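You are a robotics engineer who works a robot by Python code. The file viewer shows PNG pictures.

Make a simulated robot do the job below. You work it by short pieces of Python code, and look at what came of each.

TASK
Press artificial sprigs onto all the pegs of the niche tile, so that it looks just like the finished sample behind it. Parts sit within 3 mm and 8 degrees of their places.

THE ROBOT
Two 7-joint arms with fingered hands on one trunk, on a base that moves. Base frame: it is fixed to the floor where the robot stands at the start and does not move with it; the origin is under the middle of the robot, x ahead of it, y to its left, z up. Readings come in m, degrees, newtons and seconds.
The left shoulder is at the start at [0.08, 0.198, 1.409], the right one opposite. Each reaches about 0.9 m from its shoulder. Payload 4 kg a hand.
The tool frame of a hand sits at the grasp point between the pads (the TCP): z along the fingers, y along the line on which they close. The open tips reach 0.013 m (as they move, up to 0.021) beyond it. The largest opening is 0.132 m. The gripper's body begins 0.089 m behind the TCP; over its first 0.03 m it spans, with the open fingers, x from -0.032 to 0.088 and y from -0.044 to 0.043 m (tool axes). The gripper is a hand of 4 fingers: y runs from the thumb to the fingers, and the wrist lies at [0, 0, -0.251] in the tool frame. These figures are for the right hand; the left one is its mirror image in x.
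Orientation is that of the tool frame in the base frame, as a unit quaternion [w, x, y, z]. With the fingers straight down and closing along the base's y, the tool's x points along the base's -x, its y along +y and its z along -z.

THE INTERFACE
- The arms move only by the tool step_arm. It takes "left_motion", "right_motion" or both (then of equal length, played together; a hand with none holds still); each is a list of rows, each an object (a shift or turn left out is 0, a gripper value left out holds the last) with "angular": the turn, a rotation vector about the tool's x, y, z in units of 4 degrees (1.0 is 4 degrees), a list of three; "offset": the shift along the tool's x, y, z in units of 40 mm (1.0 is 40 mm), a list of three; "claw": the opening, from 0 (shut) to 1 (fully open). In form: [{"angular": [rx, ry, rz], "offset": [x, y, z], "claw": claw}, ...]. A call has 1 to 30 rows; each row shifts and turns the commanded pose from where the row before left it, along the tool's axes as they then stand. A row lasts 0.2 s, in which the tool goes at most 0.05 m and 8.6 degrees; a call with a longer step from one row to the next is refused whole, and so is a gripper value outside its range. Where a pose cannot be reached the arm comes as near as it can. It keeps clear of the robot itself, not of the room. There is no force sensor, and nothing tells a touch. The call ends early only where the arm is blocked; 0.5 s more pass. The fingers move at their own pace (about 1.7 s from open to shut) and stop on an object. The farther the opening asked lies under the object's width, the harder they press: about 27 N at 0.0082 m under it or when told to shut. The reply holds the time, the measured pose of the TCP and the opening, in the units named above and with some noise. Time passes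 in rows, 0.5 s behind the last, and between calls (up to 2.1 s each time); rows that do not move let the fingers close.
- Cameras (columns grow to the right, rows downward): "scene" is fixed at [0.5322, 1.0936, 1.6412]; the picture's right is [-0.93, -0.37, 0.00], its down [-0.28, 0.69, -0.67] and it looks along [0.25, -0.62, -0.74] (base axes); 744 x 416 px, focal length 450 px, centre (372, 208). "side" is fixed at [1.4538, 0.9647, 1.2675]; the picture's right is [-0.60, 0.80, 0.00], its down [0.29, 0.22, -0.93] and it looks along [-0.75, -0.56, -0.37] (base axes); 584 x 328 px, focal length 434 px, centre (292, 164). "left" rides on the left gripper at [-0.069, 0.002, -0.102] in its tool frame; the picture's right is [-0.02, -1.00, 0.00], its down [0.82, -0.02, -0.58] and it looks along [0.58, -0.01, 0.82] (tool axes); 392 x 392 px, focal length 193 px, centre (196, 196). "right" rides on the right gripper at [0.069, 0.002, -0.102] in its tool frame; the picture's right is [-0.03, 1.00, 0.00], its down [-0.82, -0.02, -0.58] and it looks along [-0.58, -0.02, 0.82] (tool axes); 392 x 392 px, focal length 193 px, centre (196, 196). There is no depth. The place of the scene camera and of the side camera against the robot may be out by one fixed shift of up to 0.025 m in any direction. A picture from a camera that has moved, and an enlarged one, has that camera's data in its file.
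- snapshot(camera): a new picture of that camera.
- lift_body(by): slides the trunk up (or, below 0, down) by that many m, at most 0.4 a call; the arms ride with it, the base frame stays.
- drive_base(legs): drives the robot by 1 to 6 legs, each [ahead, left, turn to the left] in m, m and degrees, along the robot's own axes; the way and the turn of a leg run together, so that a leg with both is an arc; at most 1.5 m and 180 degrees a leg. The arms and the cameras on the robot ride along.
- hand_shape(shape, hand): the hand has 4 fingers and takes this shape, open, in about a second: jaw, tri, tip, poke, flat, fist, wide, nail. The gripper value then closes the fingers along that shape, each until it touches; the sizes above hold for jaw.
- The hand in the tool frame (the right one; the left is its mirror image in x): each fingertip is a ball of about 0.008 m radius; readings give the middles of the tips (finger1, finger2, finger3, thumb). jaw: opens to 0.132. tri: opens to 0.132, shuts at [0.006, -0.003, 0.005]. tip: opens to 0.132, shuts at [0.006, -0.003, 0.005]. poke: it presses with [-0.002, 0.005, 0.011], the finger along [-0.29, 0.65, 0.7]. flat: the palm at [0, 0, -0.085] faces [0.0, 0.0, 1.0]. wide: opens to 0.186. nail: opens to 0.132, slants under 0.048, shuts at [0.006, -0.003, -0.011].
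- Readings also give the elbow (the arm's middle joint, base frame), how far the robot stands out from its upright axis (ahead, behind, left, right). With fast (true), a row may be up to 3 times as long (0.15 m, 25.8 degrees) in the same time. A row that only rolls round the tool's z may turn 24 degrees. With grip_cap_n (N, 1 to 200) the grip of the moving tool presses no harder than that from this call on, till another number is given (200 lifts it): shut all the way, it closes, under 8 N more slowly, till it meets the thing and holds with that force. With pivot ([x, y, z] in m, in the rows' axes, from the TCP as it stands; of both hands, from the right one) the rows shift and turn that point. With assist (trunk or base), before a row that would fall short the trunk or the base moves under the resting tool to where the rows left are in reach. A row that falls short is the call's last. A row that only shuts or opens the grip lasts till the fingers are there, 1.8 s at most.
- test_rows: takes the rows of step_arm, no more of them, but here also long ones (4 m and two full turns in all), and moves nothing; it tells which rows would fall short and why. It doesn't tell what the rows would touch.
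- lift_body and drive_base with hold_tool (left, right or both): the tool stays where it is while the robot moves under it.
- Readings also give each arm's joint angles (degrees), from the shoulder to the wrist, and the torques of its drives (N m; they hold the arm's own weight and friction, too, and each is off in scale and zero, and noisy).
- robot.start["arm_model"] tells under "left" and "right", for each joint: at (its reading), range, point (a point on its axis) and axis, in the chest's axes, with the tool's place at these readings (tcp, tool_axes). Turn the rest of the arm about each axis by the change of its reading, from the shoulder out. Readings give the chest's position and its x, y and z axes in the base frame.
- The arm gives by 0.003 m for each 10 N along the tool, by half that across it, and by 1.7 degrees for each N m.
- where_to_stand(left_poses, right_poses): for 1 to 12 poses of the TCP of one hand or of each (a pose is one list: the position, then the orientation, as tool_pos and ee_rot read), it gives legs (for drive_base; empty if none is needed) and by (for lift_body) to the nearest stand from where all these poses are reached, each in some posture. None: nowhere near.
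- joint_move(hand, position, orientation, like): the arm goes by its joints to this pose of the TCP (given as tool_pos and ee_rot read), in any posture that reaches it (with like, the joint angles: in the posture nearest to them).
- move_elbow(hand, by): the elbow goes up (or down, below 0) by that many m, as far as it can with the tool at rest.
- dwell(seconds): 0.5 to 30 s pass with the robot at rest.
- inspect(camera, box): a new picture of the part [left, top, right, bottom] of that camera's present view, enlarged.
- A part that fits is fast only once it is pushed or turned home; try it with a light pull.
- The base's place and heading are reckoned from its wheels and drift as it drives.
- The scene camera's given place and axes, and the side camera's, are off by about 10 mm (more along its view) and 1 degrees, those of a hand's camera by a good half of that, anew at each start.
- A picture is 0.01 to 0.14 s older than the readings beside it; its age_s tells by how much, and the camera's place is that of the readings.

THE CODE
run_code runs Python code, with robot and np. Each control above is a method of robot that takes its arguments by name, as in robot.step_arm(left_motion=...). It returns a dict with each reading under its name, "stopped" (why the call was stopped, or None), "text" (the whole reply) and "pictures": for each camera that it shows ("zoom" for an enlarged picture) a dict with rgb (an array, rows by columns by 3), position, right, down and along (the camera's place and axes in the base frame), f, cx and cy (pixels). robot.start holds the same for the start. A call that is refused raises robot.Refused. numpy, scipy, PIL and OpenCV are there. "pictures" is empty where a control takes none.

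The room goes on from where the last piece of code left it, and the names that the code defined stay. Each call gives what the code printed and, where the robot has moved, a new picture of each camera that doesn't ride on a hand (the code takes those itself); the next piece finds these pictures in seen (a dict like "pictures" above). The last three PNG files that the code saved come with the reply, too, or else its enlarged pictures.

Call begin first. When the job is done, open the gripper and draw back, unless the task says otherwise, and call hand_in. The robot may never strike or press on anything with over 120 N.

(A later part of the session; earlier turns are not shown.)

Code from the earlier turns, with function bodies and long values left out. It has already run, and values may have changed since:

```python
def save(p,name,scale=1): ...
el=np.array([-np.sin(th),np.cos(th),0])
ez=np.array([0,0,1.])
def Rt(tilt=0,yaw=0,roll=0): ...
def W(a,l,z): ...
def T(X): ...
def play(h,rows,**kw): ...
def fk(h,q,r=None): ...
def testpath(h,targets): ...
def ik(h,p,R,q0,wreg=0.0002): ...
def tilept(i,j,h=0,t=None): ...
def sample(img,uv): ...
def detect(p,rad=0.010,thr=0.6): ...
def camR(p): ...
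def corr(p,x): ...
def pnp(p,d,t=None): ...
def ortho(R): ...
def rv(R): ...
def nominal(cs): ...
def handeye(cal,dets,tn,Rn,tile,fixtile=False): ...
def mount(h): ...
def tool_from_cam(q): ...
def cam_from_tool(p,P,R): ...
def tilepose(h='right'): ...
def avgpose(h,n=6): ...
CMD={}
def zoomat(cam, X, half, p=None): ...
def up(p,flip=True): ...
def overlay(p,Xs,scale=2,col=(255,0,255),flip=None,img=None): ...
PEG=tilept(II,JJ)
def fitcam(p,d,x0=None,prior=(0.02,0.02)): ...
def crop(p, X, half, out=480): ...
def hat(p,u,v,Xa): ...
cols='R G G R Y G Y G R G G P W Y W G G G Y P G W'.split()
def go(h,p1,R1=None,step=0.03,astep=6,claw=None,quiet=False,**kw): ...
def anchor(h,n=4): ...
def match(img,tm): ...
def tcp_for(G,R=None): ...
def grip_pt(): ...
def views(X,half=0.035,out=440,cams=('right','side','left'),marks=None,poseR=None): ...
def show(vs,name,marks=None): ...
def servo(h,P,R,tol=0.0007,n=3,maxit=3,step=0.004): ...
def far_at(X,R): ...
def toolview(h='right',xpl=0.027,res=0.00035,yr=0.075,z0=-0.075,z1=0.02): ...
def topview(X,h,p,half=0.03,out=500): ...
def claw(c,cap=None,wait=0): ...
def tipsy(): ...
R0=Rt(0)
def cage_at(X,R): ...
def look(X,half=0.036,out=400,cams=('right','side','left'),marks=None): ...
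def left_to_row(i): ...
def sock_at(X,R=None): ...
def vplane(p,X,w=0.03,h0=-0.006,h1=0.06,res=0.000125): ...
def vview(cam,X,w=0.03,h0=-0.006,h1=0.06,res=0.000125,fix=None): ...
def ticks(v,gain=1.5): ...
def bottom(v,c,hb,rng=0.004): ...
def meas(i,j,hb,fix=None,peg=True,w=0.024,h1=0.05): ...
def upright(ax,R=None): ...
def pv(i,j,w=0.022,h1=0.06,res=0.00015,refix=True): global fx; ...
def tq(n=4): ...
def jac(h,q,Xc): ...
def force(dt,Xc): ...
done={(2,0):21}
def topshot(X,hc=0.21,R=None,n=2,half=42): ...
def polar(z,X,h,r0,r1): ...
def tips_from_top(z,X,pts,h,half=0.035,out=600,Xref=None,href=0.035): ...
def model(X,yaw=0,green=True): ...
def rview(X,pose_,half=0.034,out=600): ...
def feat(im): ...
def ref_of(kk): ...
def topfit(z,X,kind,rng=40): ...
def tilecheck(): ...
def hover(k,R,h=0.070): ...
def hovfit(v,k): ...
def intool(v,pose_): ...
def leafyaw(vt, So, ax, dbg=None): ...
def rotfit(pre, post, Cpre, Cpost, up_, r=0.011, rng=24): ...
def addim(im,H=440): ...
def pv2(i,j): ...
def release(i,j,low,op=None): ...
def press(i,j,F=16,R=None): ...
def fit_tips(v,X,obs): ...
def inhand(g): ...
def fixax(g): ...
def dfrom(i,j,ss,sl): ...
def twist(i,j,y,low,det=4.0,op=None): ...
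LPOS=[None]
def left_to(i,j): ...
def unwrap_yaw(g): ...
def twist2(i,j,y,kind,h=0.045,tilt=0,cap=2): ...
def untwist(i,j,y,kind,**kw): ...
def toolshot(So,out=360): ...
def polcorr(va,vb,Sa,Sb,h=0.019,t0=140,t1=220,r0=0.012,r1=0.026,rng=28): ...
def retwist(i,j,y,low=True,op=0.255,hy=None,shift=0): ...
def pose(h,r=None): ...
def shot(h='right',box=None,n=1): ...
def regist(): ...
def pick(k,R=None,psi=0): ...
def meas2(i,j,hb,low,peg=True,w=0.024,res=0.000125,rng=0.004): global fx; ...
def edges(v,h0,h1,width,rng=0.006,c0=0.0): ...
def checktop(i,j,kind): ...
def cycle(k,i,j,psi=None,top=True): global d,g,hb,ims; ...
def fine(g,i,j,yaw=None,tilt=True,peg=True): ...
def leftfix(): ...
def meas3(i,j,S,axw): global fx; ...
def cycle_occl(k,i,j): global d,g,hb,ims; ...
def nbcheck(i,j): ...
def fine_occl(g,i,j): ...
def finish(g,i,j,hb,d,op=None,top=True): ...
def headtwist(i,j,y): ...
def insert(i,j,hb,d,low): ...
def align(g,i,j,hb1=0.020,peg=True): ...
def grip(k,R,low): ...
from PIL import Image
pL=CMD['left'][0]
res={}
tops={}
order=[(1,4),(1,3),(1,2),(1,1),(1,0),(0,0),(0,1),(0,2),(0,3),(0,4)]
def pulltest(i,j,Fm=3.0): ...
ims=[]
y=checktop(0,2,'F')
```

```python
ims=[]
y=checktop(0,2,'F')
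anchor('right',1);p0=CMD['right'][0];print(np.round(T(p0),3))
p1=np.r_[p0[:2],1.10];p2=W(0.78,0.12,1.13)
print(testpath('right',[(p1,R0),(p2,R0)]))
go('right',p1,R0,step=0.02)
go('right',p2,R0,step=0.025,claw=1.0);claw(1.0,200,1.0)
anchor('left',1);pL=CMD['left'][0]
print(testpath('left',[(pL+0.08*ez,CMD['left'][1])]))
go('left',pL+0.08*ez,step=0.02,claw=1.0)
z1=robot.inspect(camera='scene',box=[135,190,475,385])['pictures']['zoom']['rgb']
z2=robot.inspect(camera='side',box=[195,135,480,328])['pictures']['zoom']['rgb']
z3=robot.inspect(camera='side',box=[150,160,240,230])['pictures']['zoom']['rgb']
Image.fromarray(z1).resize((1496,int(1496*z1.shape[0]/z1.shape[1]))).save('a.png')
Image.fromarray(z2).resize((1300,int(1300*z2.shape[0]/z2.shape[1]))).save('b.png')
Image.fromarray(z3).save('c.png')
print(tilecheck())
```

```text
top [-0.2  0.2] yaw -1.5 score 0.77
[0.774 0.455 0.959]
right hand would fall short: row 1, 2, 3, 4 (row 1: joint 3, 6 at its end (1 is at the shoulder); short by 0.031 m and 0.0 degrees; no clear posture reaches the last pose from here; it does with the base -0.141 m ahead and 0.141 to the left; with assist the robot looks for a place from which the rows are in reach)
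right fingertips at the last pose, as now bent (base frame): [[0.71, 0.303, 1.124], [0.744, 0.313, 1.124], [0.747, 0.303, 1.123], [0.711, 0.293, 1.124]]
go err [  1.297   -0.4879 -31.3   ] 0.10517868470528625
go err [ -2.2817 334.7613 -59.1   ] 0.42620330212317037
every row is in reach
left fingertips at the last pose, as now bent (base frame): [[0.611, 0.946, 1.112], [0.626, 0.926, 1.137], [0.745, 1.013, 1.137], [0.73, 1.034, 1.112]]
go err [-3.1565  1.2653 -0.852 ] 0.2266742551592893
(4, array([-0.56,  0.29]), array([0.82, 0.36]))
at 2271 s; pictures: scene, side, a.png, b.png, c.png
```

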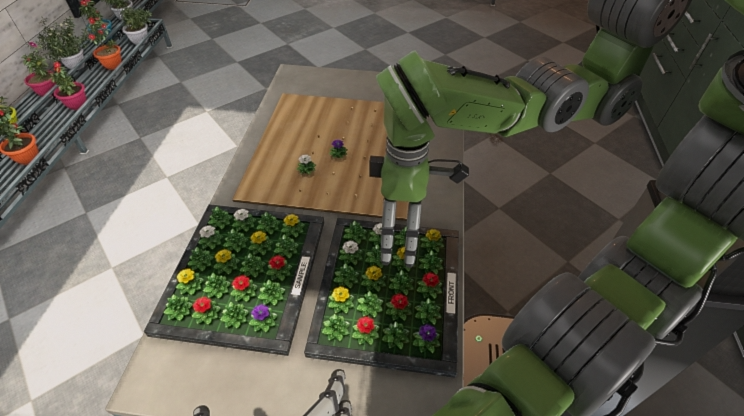

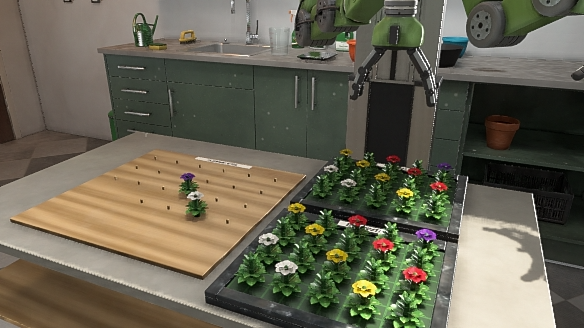

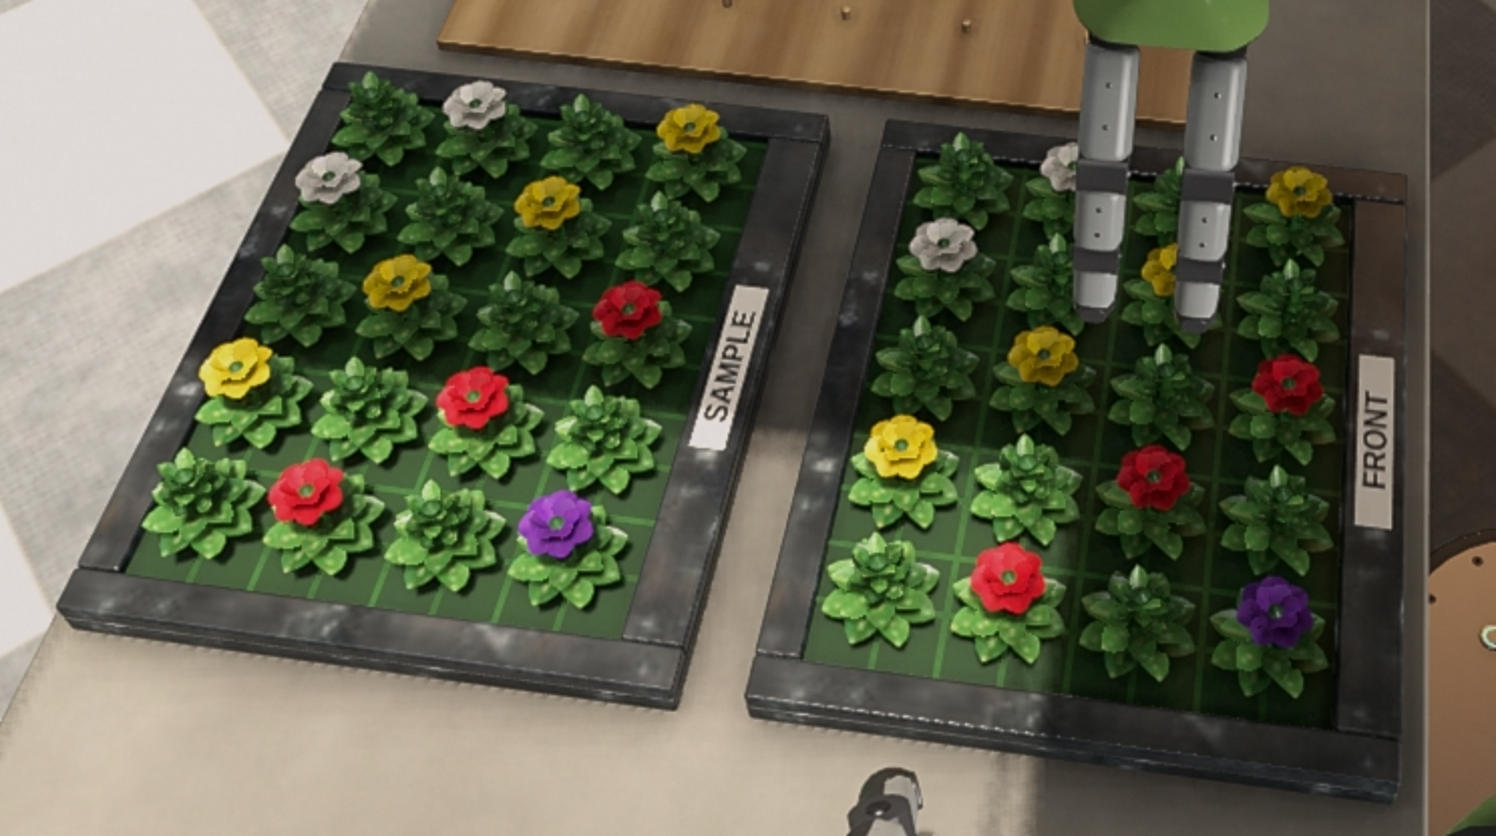

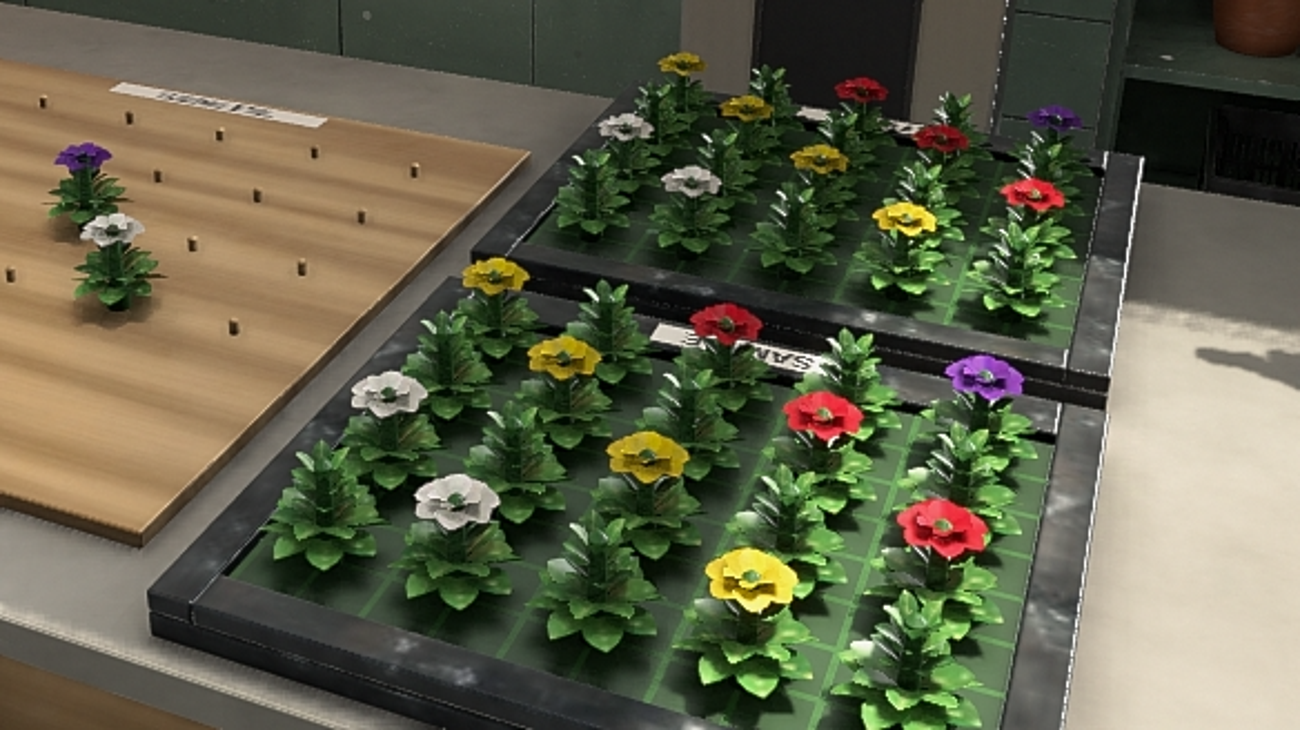

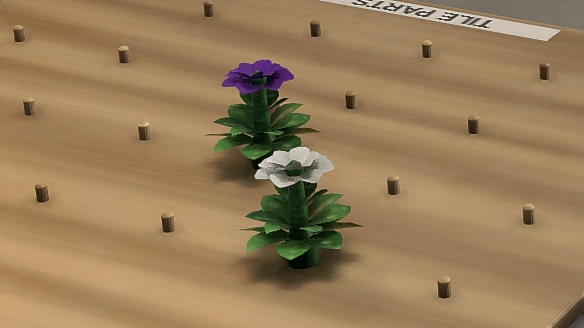

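```python
r=robot.drive_base(legs=[[-0.2,0,0]])
print(r['stopped']);print(r['text'][:900])
robot.dwell(seconds=2)
z1=robot.inspect(camera='scene',box=[135,190,475,385])['pictures']['zoom']['rgb']
Image.fromarray(z1).resize((1496,int(1496*z1.shape[0]/z1.shape[1]))).save('a.png')
```

```text
None
time: 2273.1
left_tool_pos: [0.4826, 0.9336, 1.1297]
left_ee_rot: [0.174, 0.822, -0.42, 0.343]
left_gripper_width: 0.1318
left_shape: jaw
left_fingertips: [[-0.018, 0.0743, 0.005], [0.0181, 0.0746, 0.0044], [0.0178, -0.0735, 0.0057], [-0.0183, -0.074, 0.0049]]
left_joint angles: [45.7, 33.7, 70.2, 1.0, 116.1, -158.7, -116.3]
left_joint torques: [-1.07, 18.4, 12.22, 6.24, 0.67, 0.65, -0.04]
left_elbow: [0.2225, 0.8139, 1.2618]
right_tool_pos: [0.4514, 0.5805, 1.0697]
right_ee_rot: [0.001, -0.12, 0.993, 0.004]
right_gripper_width: 0.1316
right_shape: tip
right_fingertips: [[0.018, 0.0742, 0.0054], [-0.0183, 0.0745, 0.0062], [-0.0178, -0.0743, 0.0055], [0.0186, -0.0737, 0.0048]]
right_joint angles: [-40.0, -1.7, 96.8, 22.8, 72.3, -161.4, 21.6]
right_joint torques: [0.56, 12.45, 13.16, 5.18, -0.07, 0.16, -0.05]
right_elbow: [0.2788, 0.3451, 1.2106]
trunk travel left (down, up): [-0.738, 0.10
at 2275 s; pictures: scene, side, a.png
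```

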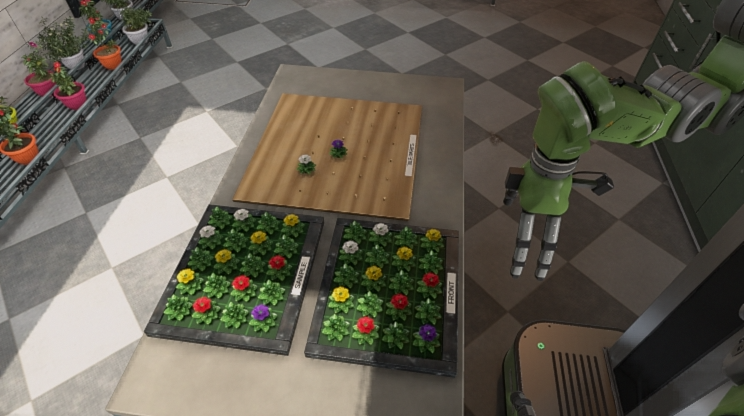

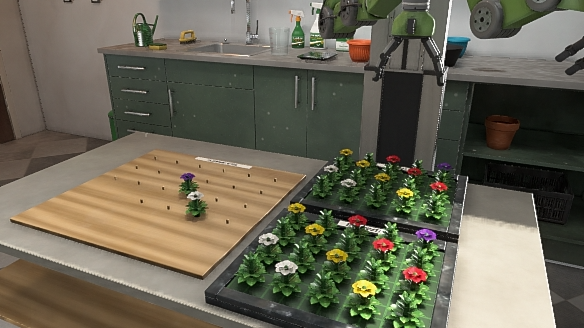

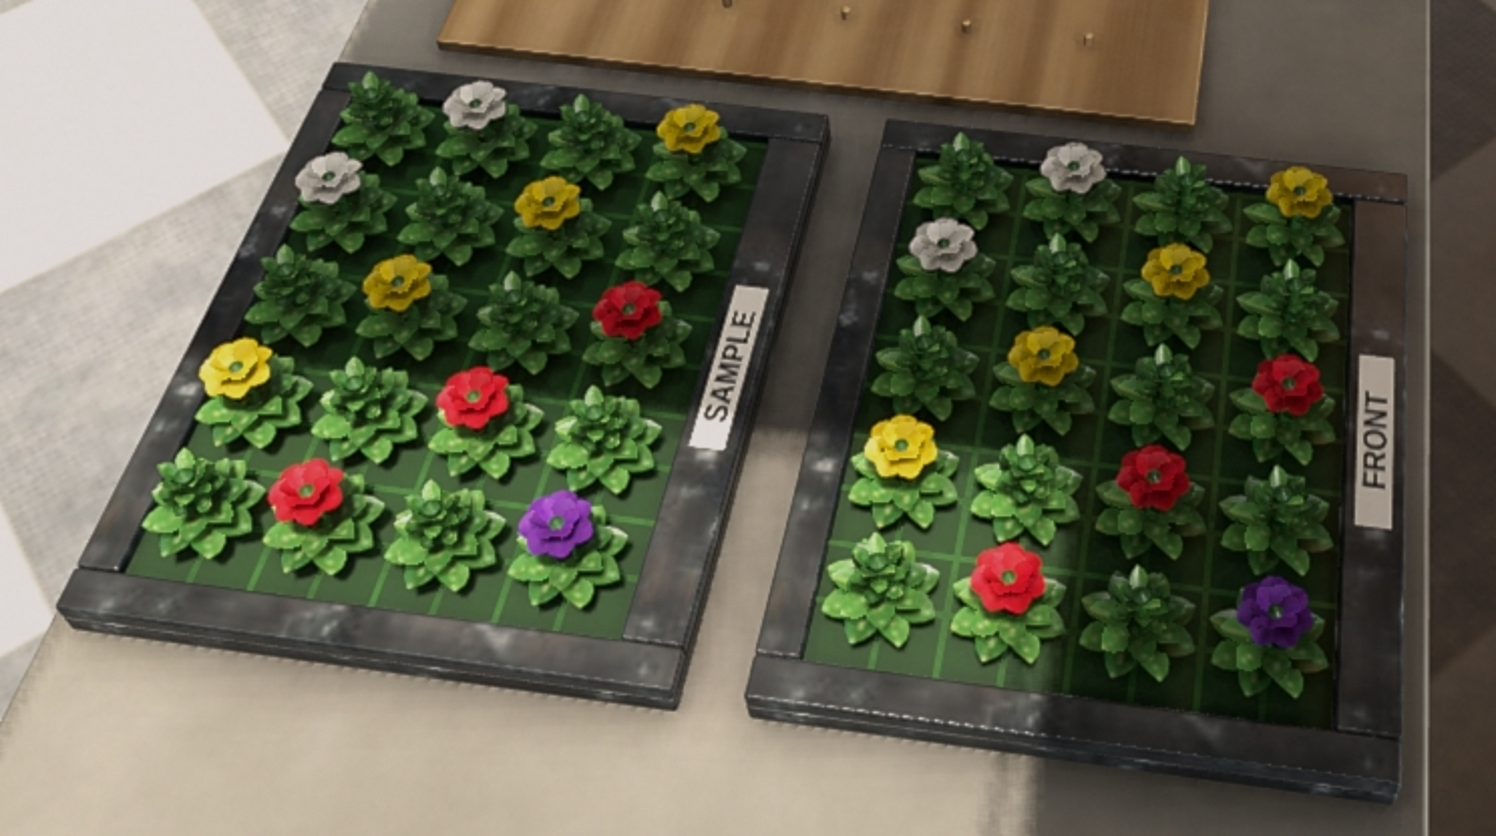

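Request:
hand_in()

```text
Handed in.
```

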